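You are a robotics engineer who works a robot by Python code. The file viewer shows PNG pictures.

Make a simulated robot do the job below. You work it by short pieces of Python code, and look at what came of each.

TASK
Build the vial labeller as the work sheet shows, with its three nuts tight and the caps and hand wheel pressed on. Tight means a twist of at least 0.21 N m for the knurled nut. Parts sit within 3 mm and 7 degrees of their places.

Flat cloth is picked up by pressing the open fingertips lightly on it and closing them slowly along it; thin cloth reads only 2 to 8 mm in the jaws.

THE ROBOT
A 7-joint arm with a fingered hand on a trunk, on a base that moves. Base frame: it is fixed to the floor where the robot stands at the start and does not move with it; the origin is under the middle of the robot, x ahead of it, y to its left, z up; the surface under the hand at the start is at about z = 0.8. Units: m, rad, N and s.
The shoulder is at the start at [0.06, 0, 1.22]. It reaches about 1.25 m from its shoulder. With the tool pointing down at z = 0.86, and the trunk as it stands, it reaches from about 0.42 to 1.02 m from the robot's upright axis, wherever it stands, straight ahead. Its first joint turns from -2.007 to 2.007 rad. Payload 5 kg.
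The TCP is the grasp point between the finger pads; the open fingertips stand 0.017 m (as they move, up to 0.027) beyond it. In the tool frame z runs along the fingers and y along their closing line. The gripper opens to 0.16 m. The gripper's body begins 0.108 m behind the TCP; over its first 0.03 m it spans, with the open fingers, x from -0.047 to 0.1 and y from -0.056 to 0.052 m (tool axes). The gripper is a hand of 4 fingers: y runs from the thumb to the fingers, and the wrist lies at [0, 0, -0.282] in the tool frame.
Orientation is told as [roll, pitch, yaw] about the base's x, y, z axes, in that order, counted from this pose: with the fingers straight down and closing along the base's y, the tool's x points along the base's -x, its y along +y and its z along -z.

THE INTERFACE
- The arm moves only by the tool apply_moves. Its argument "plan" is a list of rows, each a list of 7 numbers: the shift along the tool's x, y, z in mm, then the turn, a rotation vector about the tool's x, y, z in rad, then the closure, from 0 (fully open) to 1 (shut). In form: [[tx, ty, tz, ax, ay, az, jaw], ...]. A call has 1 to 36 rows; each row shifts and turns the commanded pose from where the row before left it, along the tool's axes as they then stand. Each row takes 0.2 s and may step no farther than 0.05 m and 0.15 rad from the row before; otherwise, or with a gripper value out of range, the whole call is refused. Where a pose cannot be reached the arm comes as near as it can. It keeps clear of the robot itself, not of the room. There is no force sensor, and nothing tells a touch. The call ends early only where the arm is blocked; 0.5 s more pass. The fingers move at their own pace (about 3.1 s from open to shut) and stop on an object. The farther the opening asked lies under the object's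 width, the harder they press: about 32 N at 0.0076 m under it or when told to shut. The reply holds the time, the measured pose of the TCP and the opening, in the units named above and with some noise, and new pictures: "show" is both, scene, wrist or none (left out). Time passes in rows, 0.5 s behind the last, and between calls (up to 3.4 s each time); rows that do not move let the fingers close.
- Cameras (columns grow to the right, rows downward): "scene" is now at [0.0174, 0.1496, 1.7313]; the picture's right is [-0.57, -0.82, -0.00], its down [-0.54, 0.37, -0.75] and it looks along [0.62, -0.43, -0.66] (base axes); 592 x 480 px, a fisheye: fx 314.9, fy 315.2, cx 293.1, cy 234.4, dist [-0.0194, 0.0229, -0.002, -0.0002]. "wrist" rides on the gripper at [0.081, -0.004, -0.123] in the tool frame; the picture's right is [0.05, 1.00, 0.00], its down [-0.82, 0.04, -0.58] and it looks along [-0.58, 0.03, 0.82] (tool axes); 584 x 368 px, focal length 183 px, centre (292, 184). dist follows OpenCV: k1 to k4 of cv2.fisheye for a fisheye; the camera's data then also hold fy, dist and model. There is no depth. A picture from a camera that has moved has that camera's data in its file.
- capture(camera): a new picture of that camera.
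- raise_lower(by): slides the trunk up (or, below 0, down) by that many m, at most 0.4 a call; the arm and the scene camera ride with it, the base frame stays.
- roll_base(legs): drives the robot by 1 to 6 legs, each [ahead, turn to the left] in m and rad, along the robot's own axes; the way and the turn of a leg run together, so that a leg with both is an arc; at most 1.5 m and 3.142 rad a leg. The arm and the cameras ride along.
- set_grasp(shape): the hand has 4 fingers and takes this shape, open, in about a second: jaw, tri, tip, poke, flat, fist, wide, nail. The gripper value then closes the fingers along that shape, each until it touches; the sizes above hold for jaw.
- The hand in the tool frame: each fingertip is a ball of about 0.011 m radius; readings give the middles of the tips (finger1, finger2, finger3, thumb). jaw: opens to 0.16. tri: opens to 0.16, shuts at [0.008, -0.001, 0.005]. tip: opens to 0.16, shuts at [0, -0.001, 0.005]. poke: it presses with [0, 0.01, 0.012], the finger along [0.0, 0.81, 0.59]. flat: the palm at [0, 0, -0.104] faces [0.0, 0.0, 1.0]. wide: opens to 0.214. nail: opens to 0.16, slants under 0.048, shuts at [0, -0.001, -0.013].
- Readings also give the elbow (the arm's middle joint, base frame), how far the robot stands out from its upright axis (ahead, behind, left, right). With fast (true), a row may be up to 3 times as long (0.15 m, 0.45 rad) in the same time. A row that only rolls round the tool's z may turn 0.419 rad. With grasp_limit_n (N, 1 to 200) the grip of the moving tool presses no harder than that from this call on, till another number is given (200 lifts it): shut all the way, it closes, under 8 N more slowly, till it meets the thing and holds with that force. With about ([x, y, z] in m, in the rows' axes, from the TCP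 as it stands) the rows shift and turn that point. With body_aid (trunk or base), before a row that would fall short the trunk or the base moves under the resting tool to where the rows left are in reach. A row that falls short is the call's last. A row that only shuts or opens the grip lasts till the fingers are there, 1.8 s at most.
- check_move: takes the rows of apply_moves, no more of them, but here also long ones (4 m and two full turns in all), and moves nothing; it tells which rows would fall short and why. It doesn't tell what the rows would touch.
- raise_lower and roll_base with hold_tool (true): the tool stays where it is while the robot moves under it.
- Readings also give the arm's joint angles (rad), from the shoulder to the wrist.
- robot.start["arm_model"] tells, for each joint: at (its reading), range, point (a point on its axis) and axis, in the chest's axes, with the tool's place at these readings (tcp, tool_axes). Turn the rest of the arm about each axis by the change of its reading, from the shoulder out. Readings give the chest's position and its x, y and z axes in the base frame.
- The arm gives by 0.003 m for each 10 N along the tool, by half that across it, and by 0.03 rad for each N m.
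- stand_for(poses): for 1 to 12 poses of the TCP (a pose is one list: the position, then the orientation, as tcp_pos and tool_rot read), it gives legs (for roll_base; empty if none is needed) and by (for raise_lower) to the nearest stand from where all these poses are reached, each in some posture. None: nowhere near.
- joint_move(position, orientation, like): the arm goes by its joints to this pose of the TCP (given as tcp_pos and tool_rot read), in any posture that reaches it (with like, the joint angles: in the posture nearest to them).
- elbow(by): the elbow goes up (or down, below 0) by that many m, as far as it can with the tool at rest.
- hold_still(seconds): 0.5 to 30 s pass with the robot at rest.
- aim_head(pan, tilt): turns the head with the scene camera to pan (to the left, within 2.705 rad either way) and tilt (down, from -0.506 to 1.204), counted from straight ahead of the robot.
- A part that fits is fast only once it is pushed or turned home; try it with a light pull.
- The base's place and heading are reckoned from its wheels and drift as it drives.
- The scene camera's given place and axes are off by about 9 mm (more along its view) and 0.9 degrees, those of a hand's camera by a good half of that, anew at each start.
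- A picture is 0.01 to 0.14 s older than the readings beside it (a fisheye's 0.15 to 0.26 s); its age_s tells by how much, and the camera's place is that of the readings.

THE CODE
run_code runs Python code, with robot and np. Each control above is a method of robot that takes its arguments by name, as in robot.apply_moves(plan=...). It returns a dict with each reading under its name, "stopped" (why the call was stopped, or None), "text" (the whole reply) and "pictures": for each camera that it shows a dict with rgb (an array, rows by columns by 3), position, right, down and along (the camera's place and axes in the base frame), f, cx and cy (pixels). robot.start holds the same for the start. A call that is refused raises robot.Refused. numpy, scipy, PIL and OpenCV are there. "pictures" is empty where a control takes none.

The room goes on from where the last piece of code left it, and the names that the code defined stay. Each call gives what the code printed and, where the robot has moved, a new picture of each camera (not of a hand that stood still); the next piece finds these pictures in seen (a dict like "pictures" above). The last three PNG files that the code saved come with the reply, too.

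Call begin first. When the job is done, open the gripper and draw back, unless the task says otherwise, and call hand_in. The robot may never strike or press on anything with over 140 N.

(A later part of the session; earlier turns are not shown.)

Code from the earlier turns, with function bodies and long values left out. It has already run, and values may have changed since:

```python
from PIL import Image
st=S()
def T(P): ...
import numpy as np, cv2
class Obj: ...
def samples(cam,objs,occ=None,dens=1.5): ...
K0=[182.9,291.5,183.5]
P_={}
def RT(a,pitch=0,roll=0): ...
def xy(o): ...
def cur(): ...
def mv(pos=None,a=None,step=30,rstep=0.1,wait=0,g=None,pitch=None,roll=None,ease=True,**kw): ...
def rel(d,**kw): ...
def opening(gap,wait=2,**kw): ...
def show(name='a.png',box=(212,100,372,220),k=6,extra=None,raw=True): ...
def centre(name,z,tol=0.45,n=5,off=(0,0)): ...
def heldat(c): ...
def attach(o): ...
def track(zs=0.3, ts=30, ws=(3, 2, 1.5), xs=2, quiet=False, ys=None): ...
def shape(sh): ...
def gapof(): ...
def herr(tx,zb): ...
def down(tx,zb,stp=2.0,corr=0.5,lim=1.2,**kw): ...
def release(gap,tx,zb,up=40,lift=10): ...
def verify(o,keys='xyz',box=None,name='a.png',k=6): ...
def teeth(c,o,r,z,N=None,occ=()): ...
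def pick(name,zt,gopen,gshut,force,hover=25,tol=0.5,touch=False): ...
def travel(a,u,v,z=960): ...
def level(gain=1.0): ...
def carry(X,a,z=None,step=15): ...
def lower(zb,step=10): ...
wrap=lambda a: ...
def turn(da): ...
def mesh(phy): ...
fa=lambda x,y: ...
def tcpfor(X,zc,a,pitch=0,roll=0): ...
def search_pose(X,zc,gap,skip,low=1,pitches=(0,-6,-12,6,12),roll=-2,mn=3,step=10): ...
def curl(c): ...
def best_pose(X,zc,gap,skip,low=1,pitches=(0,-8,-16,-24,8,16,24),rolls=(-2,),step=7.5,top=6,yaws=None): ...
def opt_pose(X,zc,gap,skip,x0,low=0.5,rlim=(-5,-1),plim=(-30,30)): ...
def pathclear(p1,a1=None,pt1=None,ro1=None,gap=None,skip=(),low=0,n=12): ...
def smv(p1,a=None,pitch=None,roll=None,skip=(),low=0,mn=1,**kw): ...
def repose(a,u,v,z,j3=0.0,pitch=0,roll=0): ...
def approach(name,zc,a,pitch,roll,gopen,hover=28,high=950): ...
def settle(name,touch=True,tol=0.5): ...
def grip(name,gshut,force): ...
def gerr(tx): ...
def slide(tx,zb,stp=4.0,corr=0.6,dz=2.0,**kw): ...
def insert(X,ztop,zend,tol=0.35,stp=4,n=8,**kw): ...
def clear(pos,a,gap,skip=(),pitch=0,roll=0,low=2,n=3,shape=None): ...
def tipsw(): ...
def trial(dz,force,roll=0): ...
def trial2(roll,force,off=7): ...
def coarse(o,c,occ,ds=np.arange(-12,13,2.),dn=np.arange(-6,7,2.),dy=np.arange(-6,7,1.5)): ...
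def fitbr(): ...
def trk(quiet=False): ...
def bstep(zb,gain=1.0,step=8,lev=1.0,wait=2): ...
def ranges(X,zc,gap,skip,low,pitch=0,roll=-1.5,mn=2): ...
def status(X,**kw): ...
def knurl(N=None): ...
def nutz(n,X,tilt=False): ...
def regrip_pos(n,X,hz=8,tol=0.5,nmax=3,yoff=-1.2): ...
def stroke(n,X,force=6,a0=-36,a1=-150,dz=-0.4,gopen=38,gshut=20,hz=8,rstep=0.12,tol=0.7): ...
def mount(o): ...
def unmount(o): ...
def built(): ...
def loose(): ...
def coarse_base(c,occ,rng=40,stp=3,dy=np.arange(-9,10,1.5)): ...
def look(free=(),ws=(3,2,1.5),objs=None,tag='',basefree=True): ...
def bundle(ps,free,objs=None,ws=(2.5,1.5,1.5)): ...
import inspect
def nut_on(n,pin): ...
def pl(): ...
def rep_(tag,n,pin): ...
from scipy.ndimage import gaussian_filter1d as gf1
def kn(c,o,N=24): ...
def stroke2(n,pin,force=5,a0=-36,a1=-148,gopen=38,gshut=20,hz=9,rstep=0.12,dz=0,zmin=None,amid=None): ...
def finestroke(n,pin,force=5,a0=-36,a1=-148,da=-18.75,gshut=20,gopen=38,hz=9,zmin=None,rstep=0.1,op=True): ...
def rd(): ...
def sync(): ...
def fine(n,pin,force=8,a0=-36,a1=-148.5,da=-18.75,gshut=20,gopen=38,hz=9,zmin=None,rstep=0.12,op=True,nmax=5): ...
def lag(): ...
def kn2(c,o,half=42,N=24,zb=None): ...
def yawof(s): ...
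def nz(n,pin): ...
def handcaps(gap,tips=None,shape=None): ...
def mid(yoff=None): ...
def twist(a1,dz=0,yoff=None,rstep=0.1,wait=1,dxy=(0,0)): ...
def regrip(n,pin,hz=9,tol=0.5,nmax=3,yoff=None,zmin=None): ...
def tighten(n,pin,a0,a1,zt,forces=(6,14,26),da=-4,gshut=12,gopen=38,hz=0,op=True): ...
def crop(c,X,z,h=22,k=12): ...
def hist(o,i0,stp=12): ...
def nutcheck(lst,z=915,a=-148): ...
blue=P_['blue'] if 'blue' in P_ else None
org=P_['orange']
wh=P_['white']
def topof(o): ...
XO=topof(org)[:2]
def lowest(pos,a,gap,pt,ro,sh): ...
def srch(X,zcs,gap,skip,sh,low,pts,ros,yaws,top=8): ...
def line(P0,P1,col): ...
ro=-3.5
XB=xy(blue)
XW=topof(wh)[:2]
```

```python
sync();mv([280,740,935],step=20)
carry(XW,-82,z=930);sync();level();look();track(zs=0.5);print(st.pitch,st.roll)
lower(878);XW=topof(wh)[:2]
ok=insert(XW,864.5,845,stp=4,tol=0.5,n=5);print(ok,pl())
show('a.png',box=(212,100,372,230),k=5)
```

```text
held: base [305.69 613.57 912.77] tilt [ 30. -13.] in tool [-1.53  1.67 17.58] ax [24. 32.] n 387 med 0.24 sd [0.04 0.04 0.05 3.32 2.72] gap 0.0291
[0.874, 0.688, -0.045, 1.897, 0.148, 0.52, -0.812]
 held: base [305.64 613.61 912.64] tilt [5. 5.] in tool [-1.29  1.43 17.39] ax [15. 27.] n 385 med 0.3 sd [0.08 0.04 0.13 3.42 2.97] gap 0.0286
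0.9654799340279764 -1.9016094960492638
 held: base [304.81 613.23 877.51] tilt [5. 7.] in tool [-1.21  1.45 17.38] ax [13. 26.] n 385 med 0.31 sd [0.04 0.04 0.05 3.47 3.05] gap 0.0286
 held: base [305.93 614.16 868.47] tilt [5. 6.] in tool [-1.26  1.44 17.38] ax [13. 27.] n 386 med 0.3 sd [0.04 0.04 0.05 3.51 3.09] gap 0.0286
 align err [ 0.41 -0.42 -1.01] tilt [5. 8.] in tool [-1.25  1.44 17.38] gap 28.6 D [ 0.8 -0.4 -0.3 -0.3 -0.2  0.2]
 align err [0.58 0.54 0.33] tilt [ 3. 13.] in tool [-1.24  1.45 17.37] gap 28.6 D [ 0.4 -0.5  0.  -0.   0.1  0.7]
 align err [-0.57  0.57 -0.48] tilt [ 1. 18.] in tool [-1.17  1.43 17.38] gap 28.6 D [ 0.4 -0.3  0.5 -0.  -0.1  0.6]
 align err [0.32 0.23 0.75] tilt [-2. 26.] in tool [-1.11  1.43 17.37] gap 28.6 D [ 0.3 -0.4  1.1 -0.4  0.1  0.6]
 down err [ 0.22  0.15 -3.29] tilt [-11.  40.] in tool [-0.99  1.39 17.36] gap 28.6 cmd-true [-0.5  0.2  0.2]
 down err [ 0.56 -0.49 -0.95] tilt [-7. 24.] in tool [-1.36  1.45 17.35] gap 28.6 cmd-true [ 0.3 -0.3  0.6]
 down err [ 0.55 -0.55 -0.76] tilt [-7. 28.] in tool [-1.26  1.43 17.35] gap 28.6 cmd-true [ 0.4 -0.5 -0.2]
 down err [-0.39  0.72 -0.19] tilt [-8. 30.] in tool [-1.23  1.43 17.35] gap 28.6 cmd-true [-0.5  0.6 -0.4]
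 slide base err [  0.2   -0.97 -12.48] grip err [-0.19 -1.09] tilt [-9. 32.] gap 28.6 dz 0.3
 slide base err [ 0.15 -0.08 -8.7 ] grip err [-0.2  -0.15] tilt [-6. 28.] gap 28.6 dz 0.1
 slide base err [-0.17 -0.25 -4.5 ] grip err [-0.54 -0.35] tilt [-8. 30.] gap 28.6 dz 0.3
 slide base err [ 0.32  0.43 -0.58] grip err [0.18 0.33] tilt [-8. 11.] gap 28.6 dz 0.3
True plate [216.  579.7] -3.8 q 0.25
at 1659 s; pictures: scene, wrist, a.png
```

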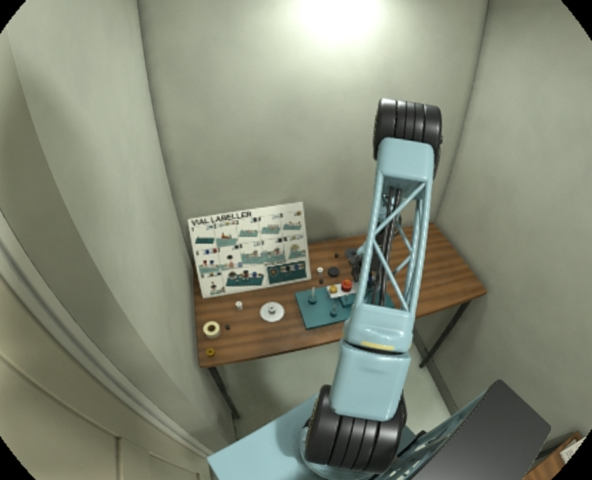

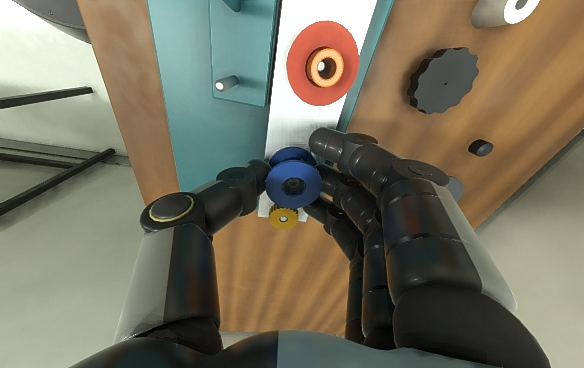

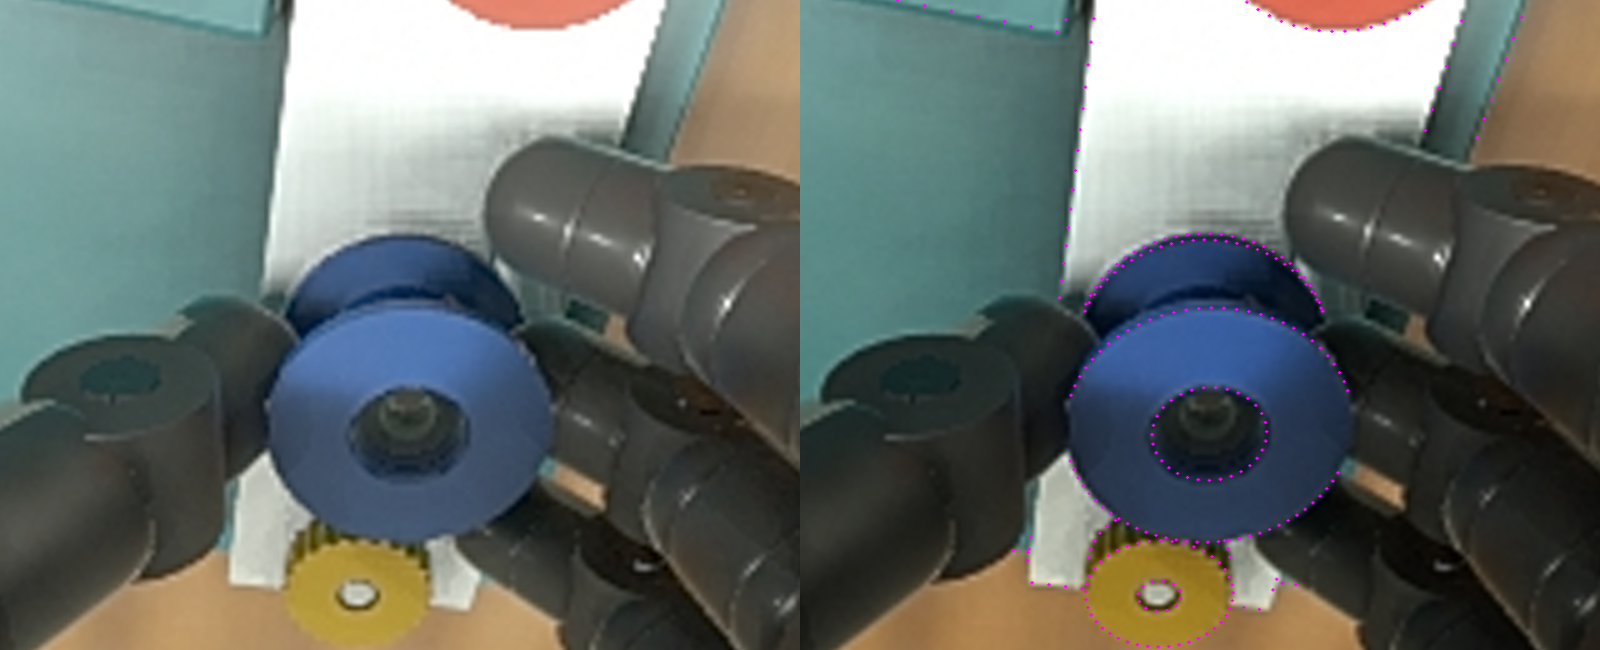

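```python
rel([0,0,-3],step=2,wait=2);status(XW)
o=release(54,XW,841.2,up=25,lift=6);verify(blue,'xyz');mount(blue);sync();mv([*cur()[:2],950],step=15)
opening(160,wait=0,grasp_limit_n=200);shape('tip');opening(56,wait=0)
wheel=P_['wheel'];print(wheel.p,wheel.secs)
print('pick',ranges(xy(wheel),817,58,['wheel'],2))
print('place',ranges(XO,882,56,['wheel','orange'],2))
```

```text
base err [0.24 0.27] z 843.61 grip err [0.03 0.14] tilt [-10.  18.] in tool [-1.59  1.3  17.3 ] gap 28.6 dz -0.7 tcpz 860.88
 verify blue {'x': np.float64(-0.35), 'y': np.float64(0.22), 'z': -0.35} sd [0.17 0.13 0.27]
{'x': 219.12184144155387, 'y': 722.8358397685805, 'z': 802.2550596390838, 'tx': 0.0, 'ty': 0.0, 'yaw': 0.0, 'r': 23.342144353321142, 'b': 9.475540645456853, 'h': 20.77951899362695} [('cyl', 'r', 'b', 'h', 'tb'), ('cyl', 12, 0, 'b', '')]
pick [(-120, -112, 'cap3'), (-88, -68, 'sheet')]
place [(-300, -16, 'reel'), (-4, 12, 'reel'), (24, 56, 'r1')]
at 1671 s; pictures: scene, wrist, a.png
```

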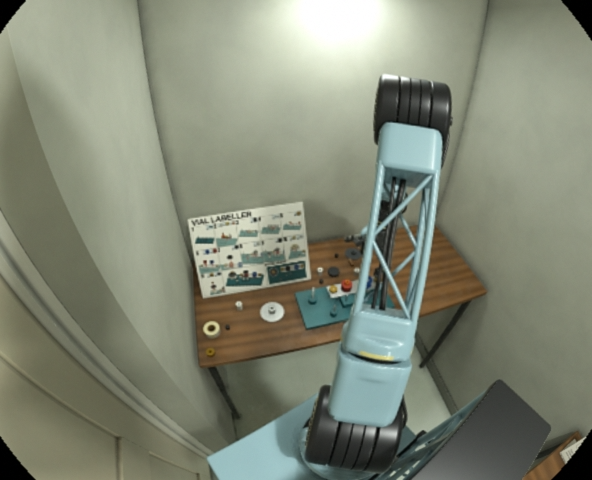

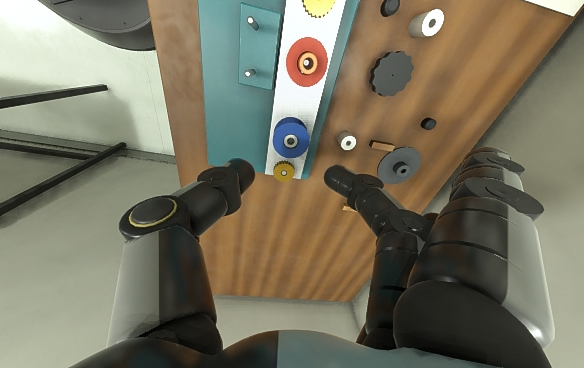

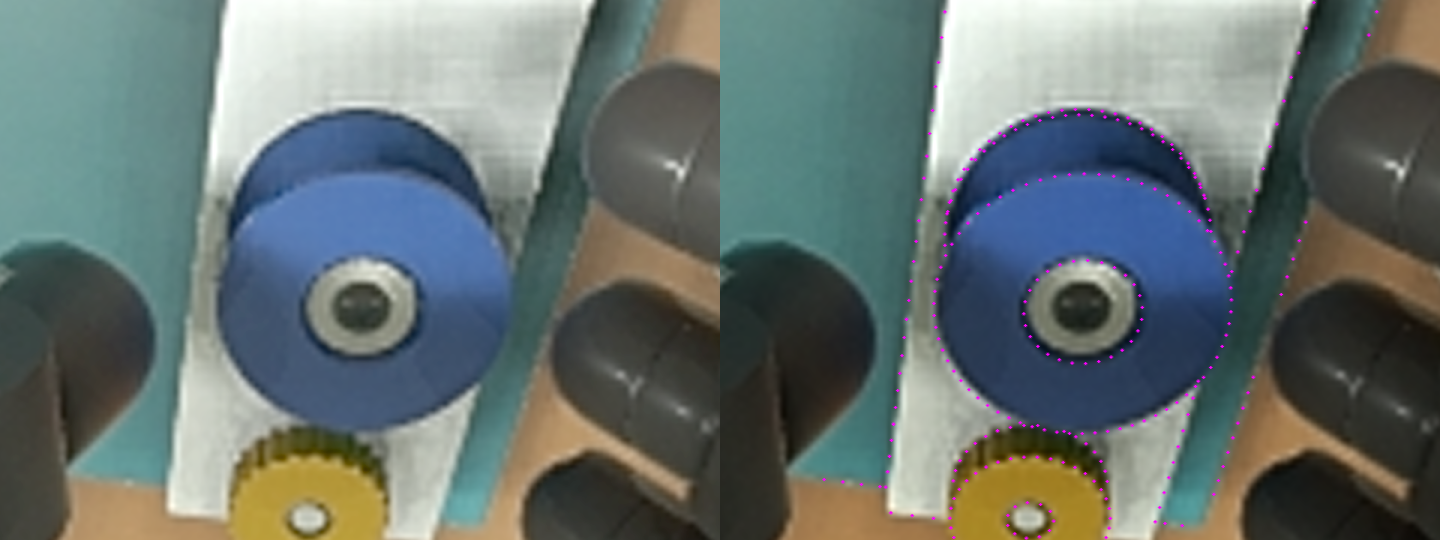

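```python
approach('wheel',817,-78,0,-1.5,58,hover=34)
def lobes(c,o,r=23.0,z=20.8,Ns=range(9,16)):
    t=np.linspace(0,2*np.pi,720,endpoint=False);R,b=o.pose();ax=R[:,2];e1=np.array([1.,0,0])-ax*ax[0];e1/=np.linalg.norm(e1);e2=np.cross(ax,e1)
    P=b+ax*z+r*(np.outer(np.cos(t),e1)+np.outer(np.sin(t),e2));uv=c.proj(P).astype(np.float32)
    v=cv2.remap(c.rgb.astype(np.float32),uv[None,:,0],uv[None,:,1],cv2.INTER_CUBIC)[0];v=(v[:,2]+1)/(v[:,0]+1);v=v-gf1(v,40,mode='wrap')
    F={k:(v*np.exp(-1j*k*t)).mean() for k in Ns};k=max(F,key=lambda k:abs(F[k]));return k,np.degrees(-np.angle(F[k])/k),abs(F[k])
print(lobes(st.c,wheel))
a=crop(st.c,xy(wheel),wheel.p['z']+20.8,h=30,k=12);a=np.clip((a/255.)**0.6*255,0,255).astype(np.uint8).copy()
cv2.circle(a,(360,360),int(23.3*12),(255,0,255),1);cv2.circle(a,(360,360),3,(255,0,255),1);Image.fromarray(a).save('b.png')
show('a.png',box=(212,90,372,220),k=5)
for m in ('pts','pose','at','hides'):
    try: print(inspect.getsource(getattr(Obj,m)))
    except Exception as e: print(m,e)
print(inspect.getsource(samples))
```

```text
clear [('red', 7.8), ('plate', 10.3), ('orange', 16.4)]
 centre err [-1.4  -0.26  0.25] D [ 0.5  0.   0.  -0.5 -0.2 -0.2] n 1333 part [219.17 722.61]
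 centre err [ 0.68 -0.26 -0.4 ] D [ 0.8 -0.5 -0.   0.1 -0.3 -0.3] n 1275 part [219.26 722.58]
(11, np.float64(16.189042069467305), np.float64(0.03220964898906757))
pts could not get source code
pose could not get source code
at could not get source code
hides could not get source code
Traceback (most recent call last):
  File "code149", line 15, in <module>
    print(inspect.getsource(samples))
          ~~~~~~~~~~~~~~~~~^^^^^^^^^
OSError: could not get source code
at 1677 s; pictures: scene, wrist, b.png, a.png
```

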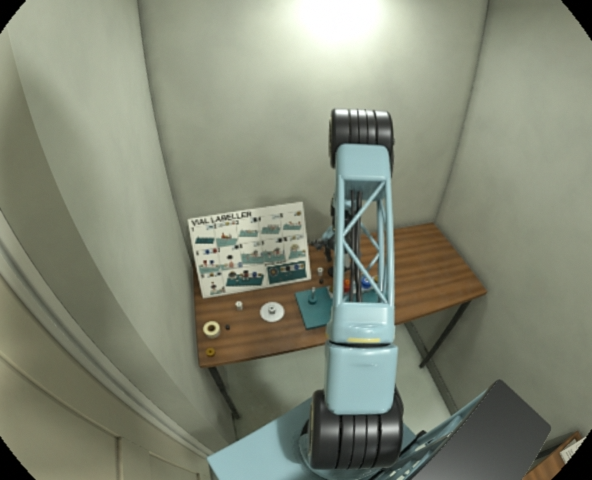

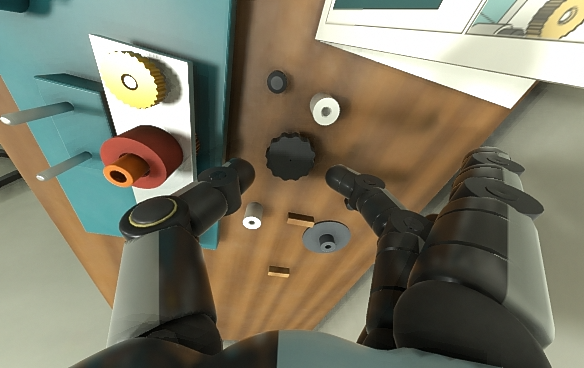

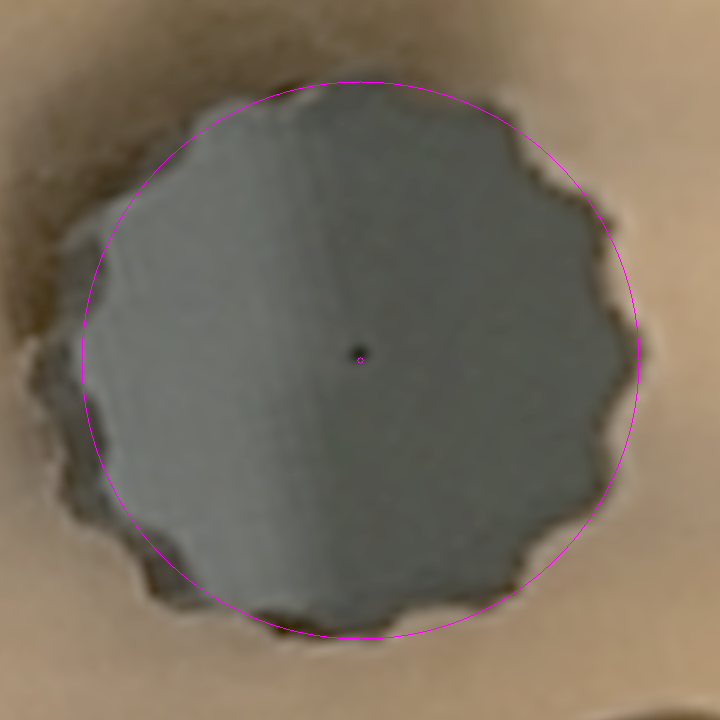

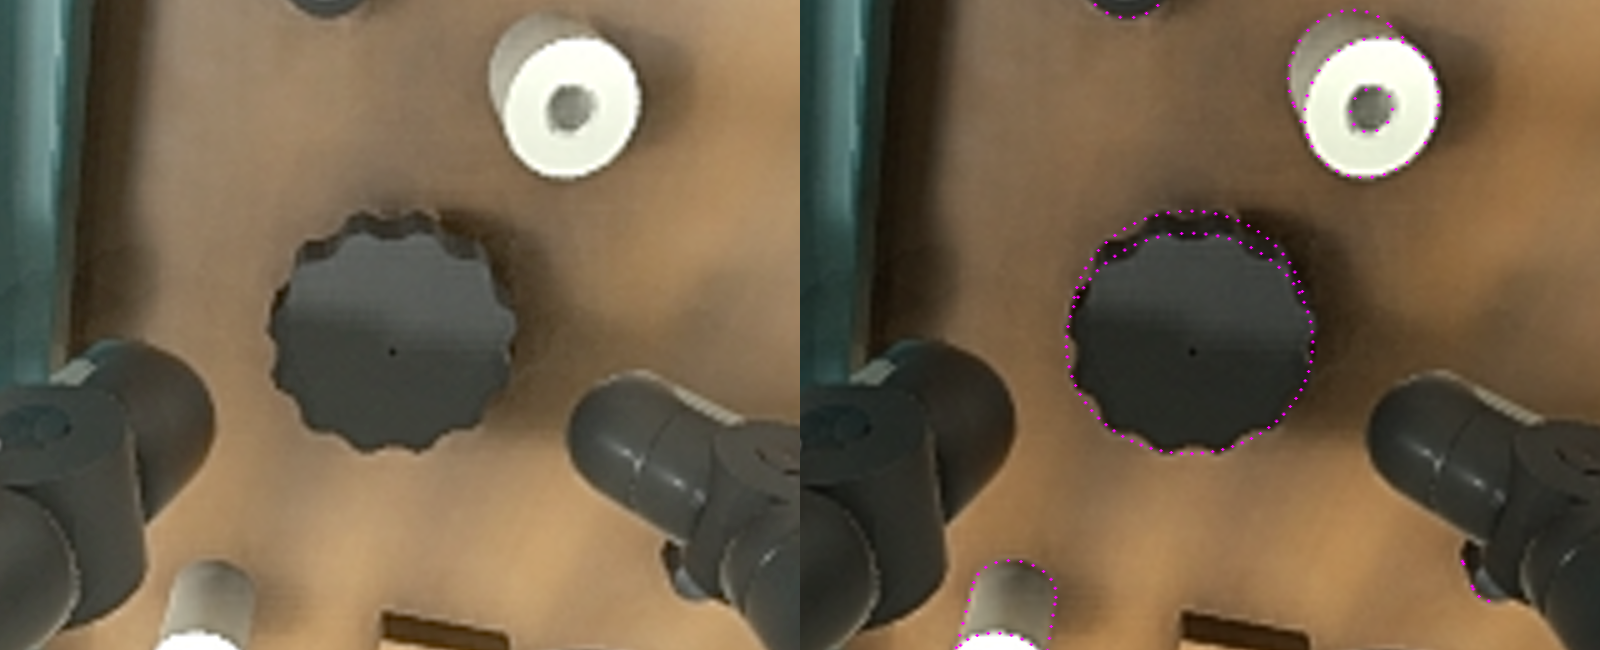

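```python
def dot(c,o,zt=None,rad=3.0):
    R,b=o.pose();P=b+R[:,2]*o.p['h'];uv=c.proj(P[None])[0];g=c.rgb.astype(np.float32).mean(2)
    x0,y0=int(round(uv[0])),int(round(uv[1]));k=5;W_=g[y0-k:y0+k+1,x0-k:x0+k+1];D=cv2.medianBlur(g[y0-k-3:y0+k+4,x0-k-3:x0+k+4],5)[3:-3,3:-3]-W_
    j,i=np.unravel_index(np.argmax(cv2.GaussianBlur(D,(0,0),0.7)),D.shape);j=np.clip(j,1,2*k-1);i=np.clip(i,1,2*k-1);w=np.clip(D[j-1:j+2,i-1:i+2],0,None)
    u=x0-k+i+(w.sum(0)@[-1,0,1])/w.sum();v=y0-k+j+(w.sum(1)@[-1,0,1])/w.sum()
    d=c.R@np.array([(u-K0[1])/K0[0],(v-K0[2])/K0[0],1]);z=P[2] if zt is None else zt
    return (c.C+d*(z-c.C[2])/d[2])[:2],np.array([u,v]),D.max()
print(dot(st.c,wheel),xy(wheel))
mv(a=-75,wait=1)
def centre_w(z,n=3,tol=0.5):
    for i in range(n):
        look();X,uv,s=dot(st.c,wheel);wheel.p.update(x=X[0],y=X[1]);e=np.r_[X-(st.t+st.Rt@[0,-1,5.])[:2],z-st.t[2]];print(' err',e.round(2),X.round(2),s)
        if np.abs(e).max()<tol or i==n-1: return
        rel(e*0.85,wait=2,step=6)
centre_w(838,n=2);centre_w(822,n=4)
r=opening(36,wait=4,grasp_limit_n=8);print(r['finger_gap'],(np.array(r['fingertips'])*1000).round().tolist())
look();X,uv,s=dot(st.c,wheel);wheel.p.update(x=X[0],y=X[1]);print(X,uv,s);attach(wheel);heldat(st.c);im0=st.c.rgb.copy();print(st.ht)
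rel([0,0,6],step=2.5,wait=2);look();o=heldat(st.c);st.hobj=o;print(dot(st.c,o),o.at([0,0,o.p['h']]))
show('a.png',box=(212,100,372,230),k=5)
```

```text
(array([219.1207, 723.125 ]), array([290.1032, 159.8903]), np.float32(32.0)) [219.2594 722.5755]
 err [  0.6    1.9  -18.04] [219.16 722.98] 28.0
 err [ 0.1   0.48 -2.54] [219.08 723.21] 30.666668
 err [  0.12   0.49 -18.56] [219.09 723.21] 27.333332
 ?? base fit: moved 0.06 q 0.52
 err [-0.07 -0.08 -2.96] [219.14 723.13] 34.0
 ?? base fit: moved 0.12 q 0.52
 err [-0.24 -0.45 -0.73] [219.11 722.91] 33.0
 ?? base fit: moved 0.01 q 0.53
 err [-0.13 -0.36 -0.71] [219.21 723.  ] 34.666664
0.0418 [[31.0, 104.0, 1.0], [-0.0, 30.0, 5.0], [-30.0, 98.0, 3.0], [-0.0, -33.0, 4.0]]
 ?? base fit: moved 0.05 q 0.53
[219.3388 723.9635] [290.081 179.257] 33.333336
[-0.2081 -0.7494 20.3483]
 ?? base fit: moved 0.14 q 0.52
(array([219.3058, 723.1565]), array([290.0112, 179.2933]), np.float32(37.333332)) [219.2562 723.1992 827.6656]
at 1686 s; pictures: scene, wrist, a.png
```

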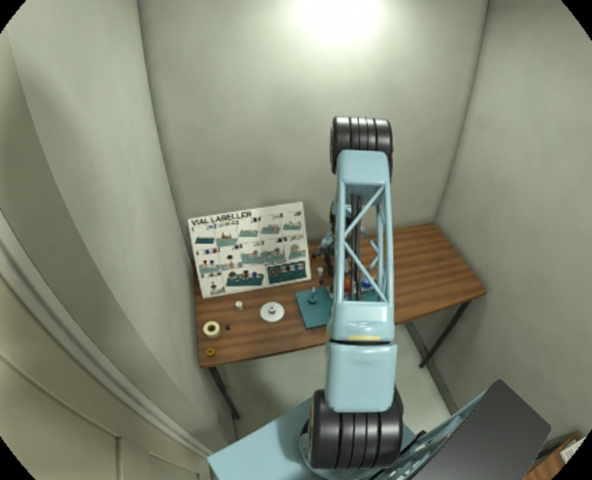

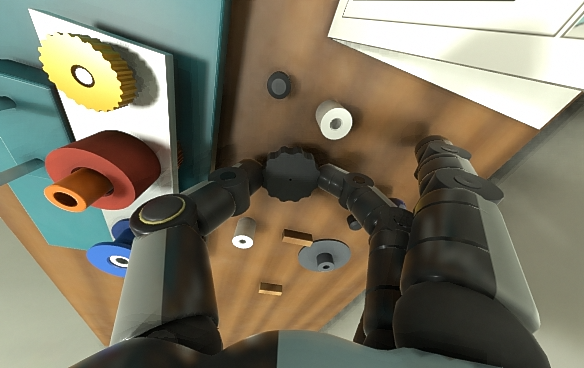

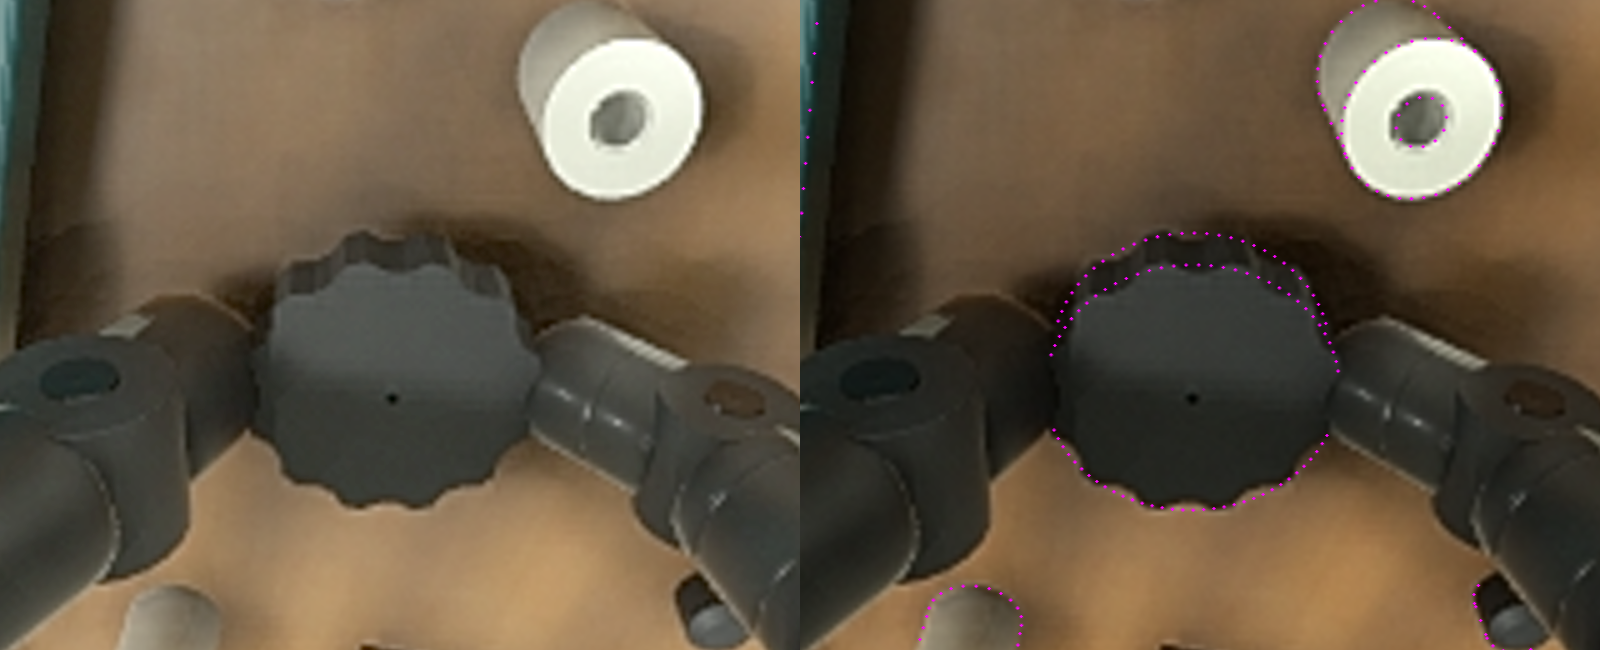

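```python
HT0,HR0=st.ht.copy(),st.hR.copy()
def wtrack(pr=True):
    look();st.ht,st.hR=HT0.copy(),HR0.copy();o=track(zs=0.05,quiet=True);tl=(st.hR[:2,2]*1000).round();ht=st.ht.copy()
    st.ht,st.hR=HT0.copy(),HR0.copy();o=heldat(st.c);st.hobj=o;X,uv,s=dot(st.c,o)
    if pr: print('  base',o.pose()[1].round(2),'tilt',np.round([o.p['tx'],o.p['ty']]),'dot px',uv.round(2),'dot-model',(X-o.at([0,0,o.p['h']]).ravel()[:2]).round(2),'fit ax',tl,ht.round(1),'gap',round(gapof(),1),'d',(cur()-st.t).round(1),'tcpz',st.t[2].round(1))
    return o
wtrack()
sync();rel([0,0,30],step=8);mv([*cur()[:2],925],step=15)
XO=topof(org)[:2];off=RT(st.yaw,st.pitch,st.roll)@st.ht;mv([XO[0]-off[0],XO[1]-off[1],925],step=15,wait=2);wtrack()
look([(org,'x',0.3),(org,'y',0.3),(org,'tx',5),(org,'ty',5)]);print(topof(org),XO)
rel([0,0,886-st.hobj.pose()[1][2]],step=6,wait=2);wtrack();print(clear(tcpfor(XO,880,st.yaw,0,-1.5),st.yaw,52,['wheel','orange'],0,-1.5,2))
show('a.png',box=(212,100,372,230),k=5)
```

```text
?? base fit: moved 0.02 q 0.5
  base [219.25 723.2  806.89] tilt [ 0. -0.] dot px [290.03 179.29] dot-model [ 0.04 -0.03] fit ax [-23.  36.] [ 0.2 -1.  20.3] gap 41.8 d [-0.8  0.6  0.7] tcpz 827.2
  base [226.32 615.55 905.83] tilt [-1.  1.] dot px [288.59 179.17] dot-model [ 0.27 -1.16] fit ax [-2. 55.] [ 0.  -1.7 20.3] gap 40.9 d [ 0.8 -1.4 -1.2] tcpz 926.2
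[227.368  614.1767 880.675 ] [227.2107 614.245 ]
  base [226.4  615.27 885.15] tilt [-1.  1.] dot px [288.57 179.1 ] dot-model [ 0.21 -1.2 ] fit ax [-3. 54.] [ 0.2 -1.6 20.3] gap 40.8 d [ 0.7 -1.1 -0.3] tcpz 905.5
[('r3', 4.7), ('red', 10.5), ('r2', 19.5)]
at 1693 s; pictures: scene, wrist, a.png
```

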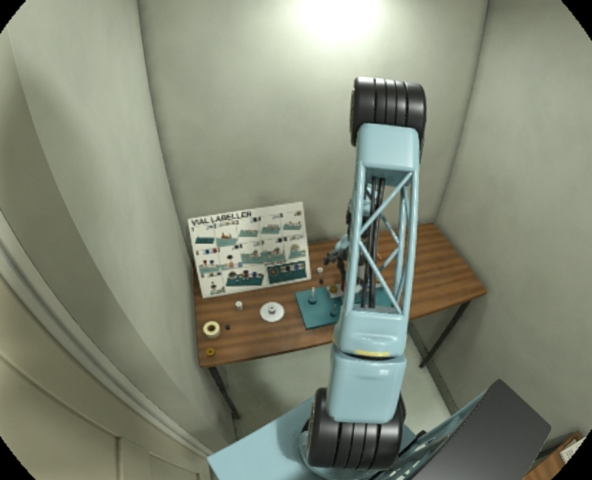

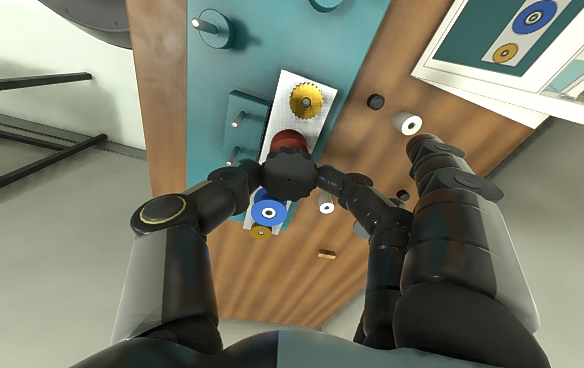

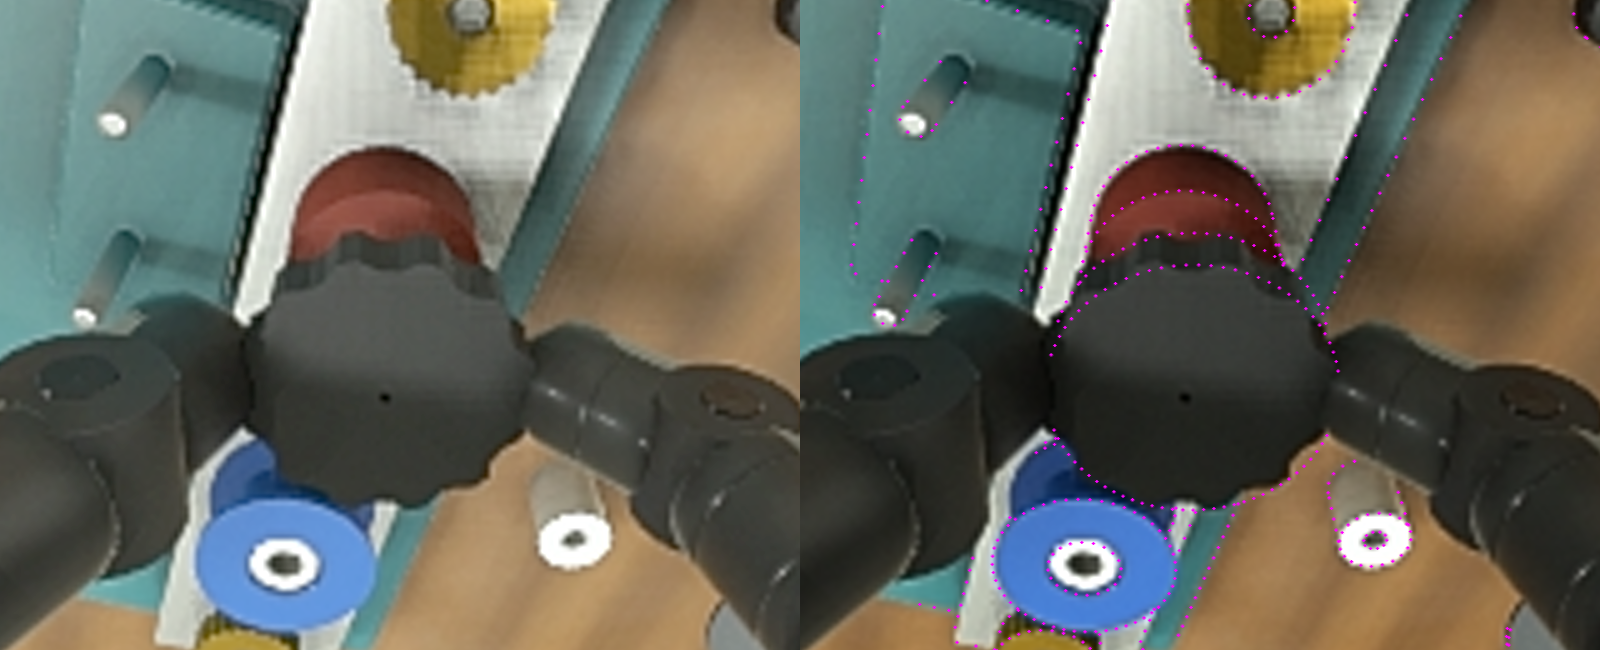

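```python
def wtrack(pr=True):
    look();st.ht,st.hR=HT0.copy(),HR0.copy();o=track(zs=0.05,quiet=True);tl=(st.hR[:2,2]*1000).round()
    st.ht,st.hR=HT0.copy(),HR0.copy();o=heldat(st.c);X,uv,s=dot(st.c,o);d=X-o.at([0,0,o.p['h']]).ravel()[:2]
    st.ht=HT0+st.Rt.T@np.r_[d,0];o=heldat(st.c);st.hobj=o
    if pr: print('  err',(XO-o.pose()[1][:2]).round(2),'z',o.p['z'].round(2),'dot px',uv.round(2),'fit ax',tl,'gap',round(gapof(),1),'d',(cur()-st.t).round(1),'tips',(np.array(st.r['fingertips'])*1000).round(1)[[1,3],1:].ravel(),'q',round(st.q,2))
    return o
XO=topof(org)[:2];sync()
for i in range(8):
    o=wtrack();e=herr(XO,884)
    if np.hypot(*e[:2])<0.35: break
    rel(e*0.7,wait=2)
d0=(cur()-st.t)[2]
for i in range(10):
    e=herr(XO,0);rel([*(np.clip(e[:2],-1,1)*0.4),-1.7],wait=2);o=wtrack()
    if (cur()-st.t)[2]<d0-1.8 or o.p['z']<868: break
show('a.png',box=(212,100,372,230),k=5)
```

```text
err [0.64 0.07] z 885.14 dot px [288.57 179.15] fit ax [-3. 55.] gap 40.8 d [0. 0. 0.] tips [ 28.9   4.8 -34.2   4. ] q 0.23
  err [-0.46  0.29] z 884.98 dot px [288.51 179.12] fit ax [ 8. 63.] gap 40.8 d [-0.6  0.2 -0.6] tips [ 28.9   4.8 -34.2   4. ] q 0.24
  err [ 0.43 -0.16] z 883.72 dot px [288.51 179.11] fit ax [-5. 48.] gap 40.8 d [-0.1 -0.  -0.1] tips [ 28.9   4.8 -34.2   4. ] q 0.23
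  err [-0.34  0.95] z 884.39 dot px [288.53 179.06] fit ax [-1. 55.] gap 41.0 d [-0.6  1.  -0.5] tips [ 28.2   6.  -34.2   4. ] q 0.21
  err [ 0.96 -0.21] z 884.12 dot px [289.49 178.89] fit ax [-12.  54.] gap 40.6 d [ 0.1  1.2 -0.5] tips [ 30.7   6.2 -34.    4.5] q 0.22
  err [-0.21  0.15] z 883.94 dot px [289.44 178.86] fit ax [-10.  61.] gap 40.6 d [-0.4  1.4 -0.4] tips [ 30.7   6.2 -34.    4.5] q 0.23
  err [ 0.22 -0.61] z 882.04 dot px [289.45 178.87] fit ax [-16.  53.] gap 40.6 d [-0.1  0.6 -0.2] tips [ 30.7   6.2 -34.    4.5] q 0.24
  err [0.54 0.33] z 880.74 dot px [289.52 178.84] fit ax [-25.  50.] gap 40.6 d [ 0.3  1.4 -0.6] tips [ 30.7   6.2 -34.    4.5] q 0.24
  err [ 0.18 -0.17] z 879.07 dot px [289.47 178.88] fit ax [-28.  41.] gap 40.6 d [ 0.2  1.  -0.7] tips [ 30.7   6.2 -34.    4.5] q 0.24
  err [ 0.06 -0.45] z 876.61 dot px [289.44 178.88] fit ax [-14.  67.] gap 40.6 d [0.1 0.6 0.1] tips [ 30.7   6.2 -34.    4.5] q 0.25
  err [-0.09 -0.55] z 875.18 dot px [289.45 178.91] fit ax [-14.  60.] gap 40.6 d [ 0.1  0.4 -0.2] tips [ 30.7   6.2 -34.    4.5] q 0.25
  err [-0.11 -0.71] z 873.4 dot px [289.46 178.91] fit ax [-5. 71.] gap 40.6 d [ 0.  -0.  -0.1] tips [ 30.7   6.2 -34.    4.5] q 0.24
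  err [0.04 0.23] z 871.74 dot px [289.39 178.91] fit ax [-12.  64.] gap 40.6 d [ 0.1  0.6 -0.1] tips [ 30.7   6.2 -34.    4.5] q 0.25
  err [-0.45 -0.09] z 871.32 dot px [289.51 179.34] fit ax [-12.  51.] gap 40.8 d [ 0.   0.6 -1.4] tips [ 30.7   6.2 -34.    4.5] q 0.23
  err [-0.49 -0.55] z 870.97 dot px [289.61 179.6 ] fit ax [-1. 45.] gap 40.9 d [ 0.   0.2 -2.8] tips [ 30.7   6.2 -34.    4.5] q 0.25
at 1704 s; pictures: scene, wrist, a.png
```

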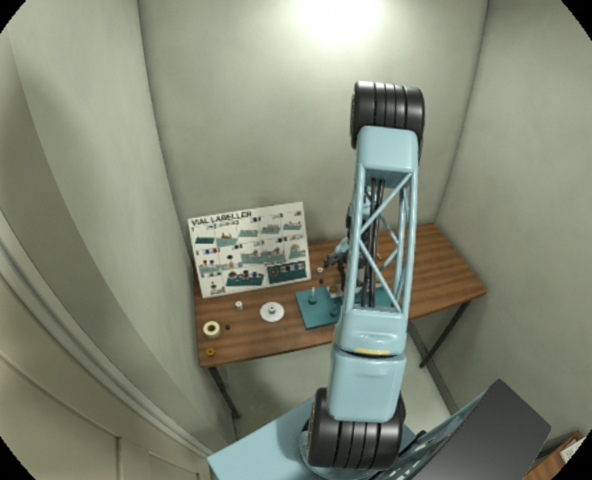

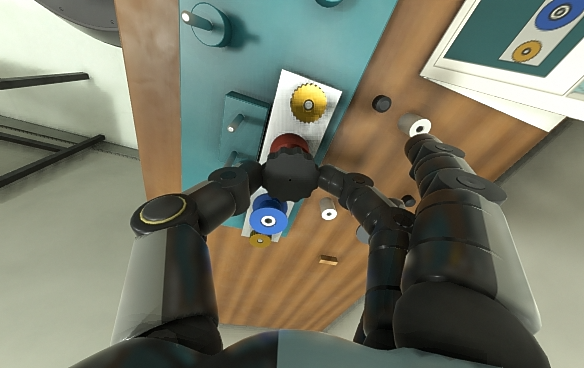

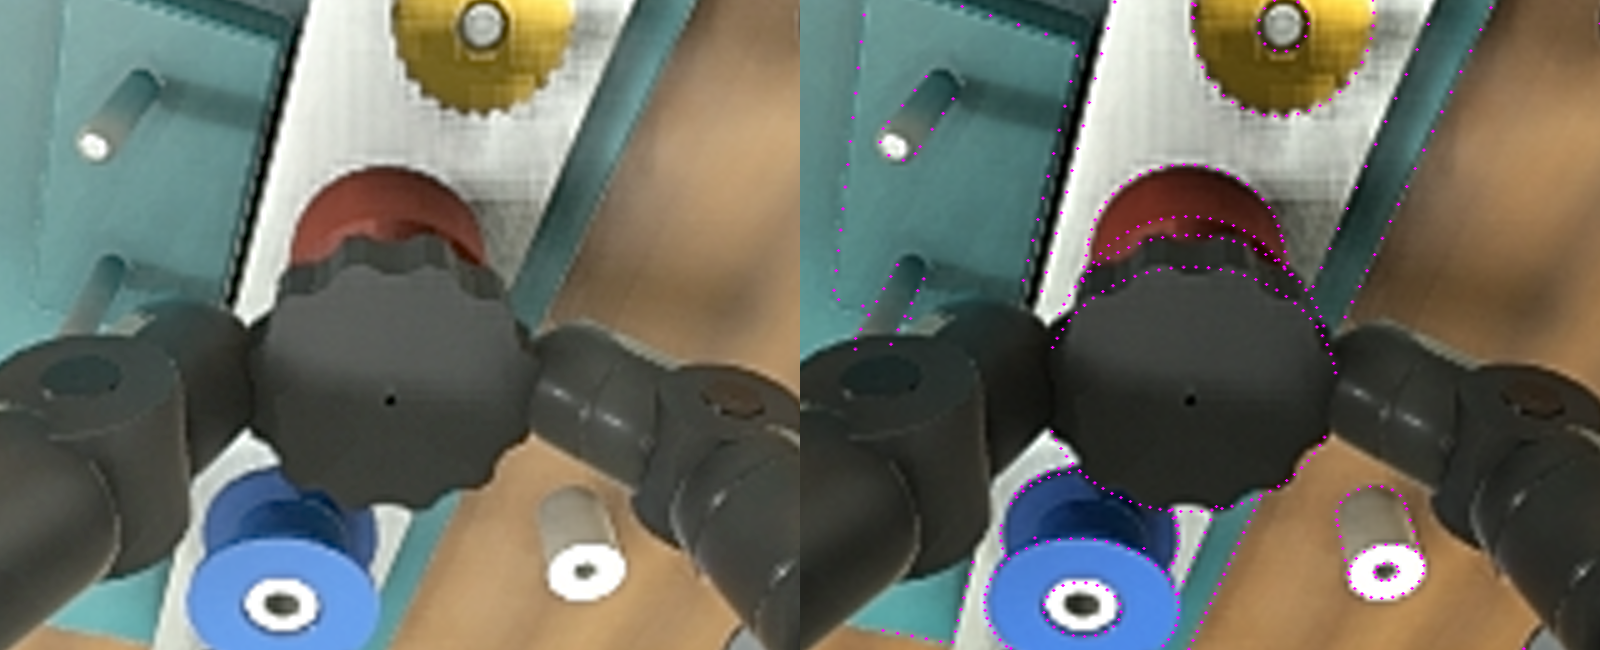

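```python
rel([0,0,2],wait=1)
o=release(56,XO,872,up=24,lift=6);mount(wheel);sync()
def wz(o=None,pin=None):
    o=o or wheel;look([(o,'z',2)]);z=o.pose()[1][2]
    X,uv,s=dot(st.c,o);d=st.c.R@np.array([(uv[0]-K0[1])/K0[0],(uv[1]-K0[2])/K0[0],1]);X0=xy(o);k=((X0-st.c.C[:2])@d[:2])/(d[:2]@d[:2]);P=st.c.C+k*d
    return round(z,2),round(P[2]-o.p['h'],2),np.round(np.linalg.norm(P[:2]-X0),2),round(float(s))
print(wz(),wz());show('b.png',box=(212,90,372,220),k=5)
mv(tcpfor(XO,912,st.yaw),roll=0,wait=0);opening(8,wait=2,grasp_limit_n=200);print(wz(),mid().round(1),st.r['fingertips'])
def centre_mid(X,z,n=3,tol=0.5):
    for i in range(n):
        look();e=np.r_[X,z]-mid()
        if np.abs(e).max()<tol: break
        rel(e*0.85,wait=2,step=6)
    return e
print(centre_mid(XO,907));look();sync();d0=(cur()-st.t)[2]
for i in range(8):
    rel([0,0,-2],wait=2);w=wz();print(i,w,'mid',mid().round(1),'dz',round((cur()-st.t)[2]-d0,1),'tips',(np.array(st.r['fingertips'])*1000).round(1)[[1,3],1:].ravel(),pl())
show('a.png',box=(212,100,372,230),k=5)
```

```text
(np.float64(871.2), np.float64(872.13), np.float64(0.29), 38) (np.float64(871.11), np.float64(872.14), np.float64(0.29), 40)
(np.float64(870.17), np.float64(871.91), np.float64(0.32), 32) [227.7 612.6 935.5] [[0.0298, 0.1235, -0.0147], [-0.0005, 0.0141, 0.0074], [-0.0303, 0.1234, -0.0135], [0.0, -0.0166, 0.005]]
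[ 0.171  -0.3667 -0.6107]
0 (np.float64(871.39), np.float64(871.67), np.float64(0.46), 16) mid [228.2 613.6 906.1] dz -0.8 tips [ 14.1   7.4 -16.8   4.3] plate [215.6 579.8] -4.3 q 0.24
1 (np.float64(871.6), np.float64(871.51), np.float64(0.34), 15) mid [228.3 613.5 905.9] dz -2.6 tips [ 14.1   7.4 -16.8   4.3] plate [215.6 579.8] -4.4 q 0.24
2 (np.float64(871.4), np.float64(871.87), np.float64(0.24), 13) mid [228.4 613.4 906. ] dz -4.6 tips [ 14.1   5.9 -16.8   4.3] plate [215.6 579.7] -4.3 q 0.24
3 (np.float64(871.38), np.float64(871.69), np.float64(0.24), 15) mid [228.3 613.5 905.9] dz -6.5 tips [ 14.1   5.9 -16.8   4.3] plate [215.6 579.8] -4.4 q 0.24
4 (np.float64(872.32), np.float64(865.84), np.float64(0.04), 21) mid [229.1 611.5 903.9] dz -6.5 tips [  5.6   2.9 -15.1   1.9] plate [215.6 579.8] -4.1 q 0.24
5 (np.float64(871.95), np.float64(872.17), np.float64(4.38), 13) mid [228.5 613.4 905.7] dz -10.3 tips [ 14.    6.4 -15.8   4.4] plate [215.7 579.9] -3.8 q 0.25
6 (np.float64(871.94), np.float64(872.07), np.float64(0.52), 14) mid [228.6 613.2 905.7] dz -12.3 tips [ 14.    6.4 -15.8   4.4] plate [215.7 579.8] -3.5 q 0.25
7 (np.float64(871.92), np.float64(873.0), np.float64(4.58), 13) mid [228.5 613.5 905.5] dz -14.2 tips [ 14.    6.4 -15.8   4.4] plate [215.7 579.8] -3.5 q 0.25
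at 1721 s; pictures: scene, wrist, b.png, a.png
```

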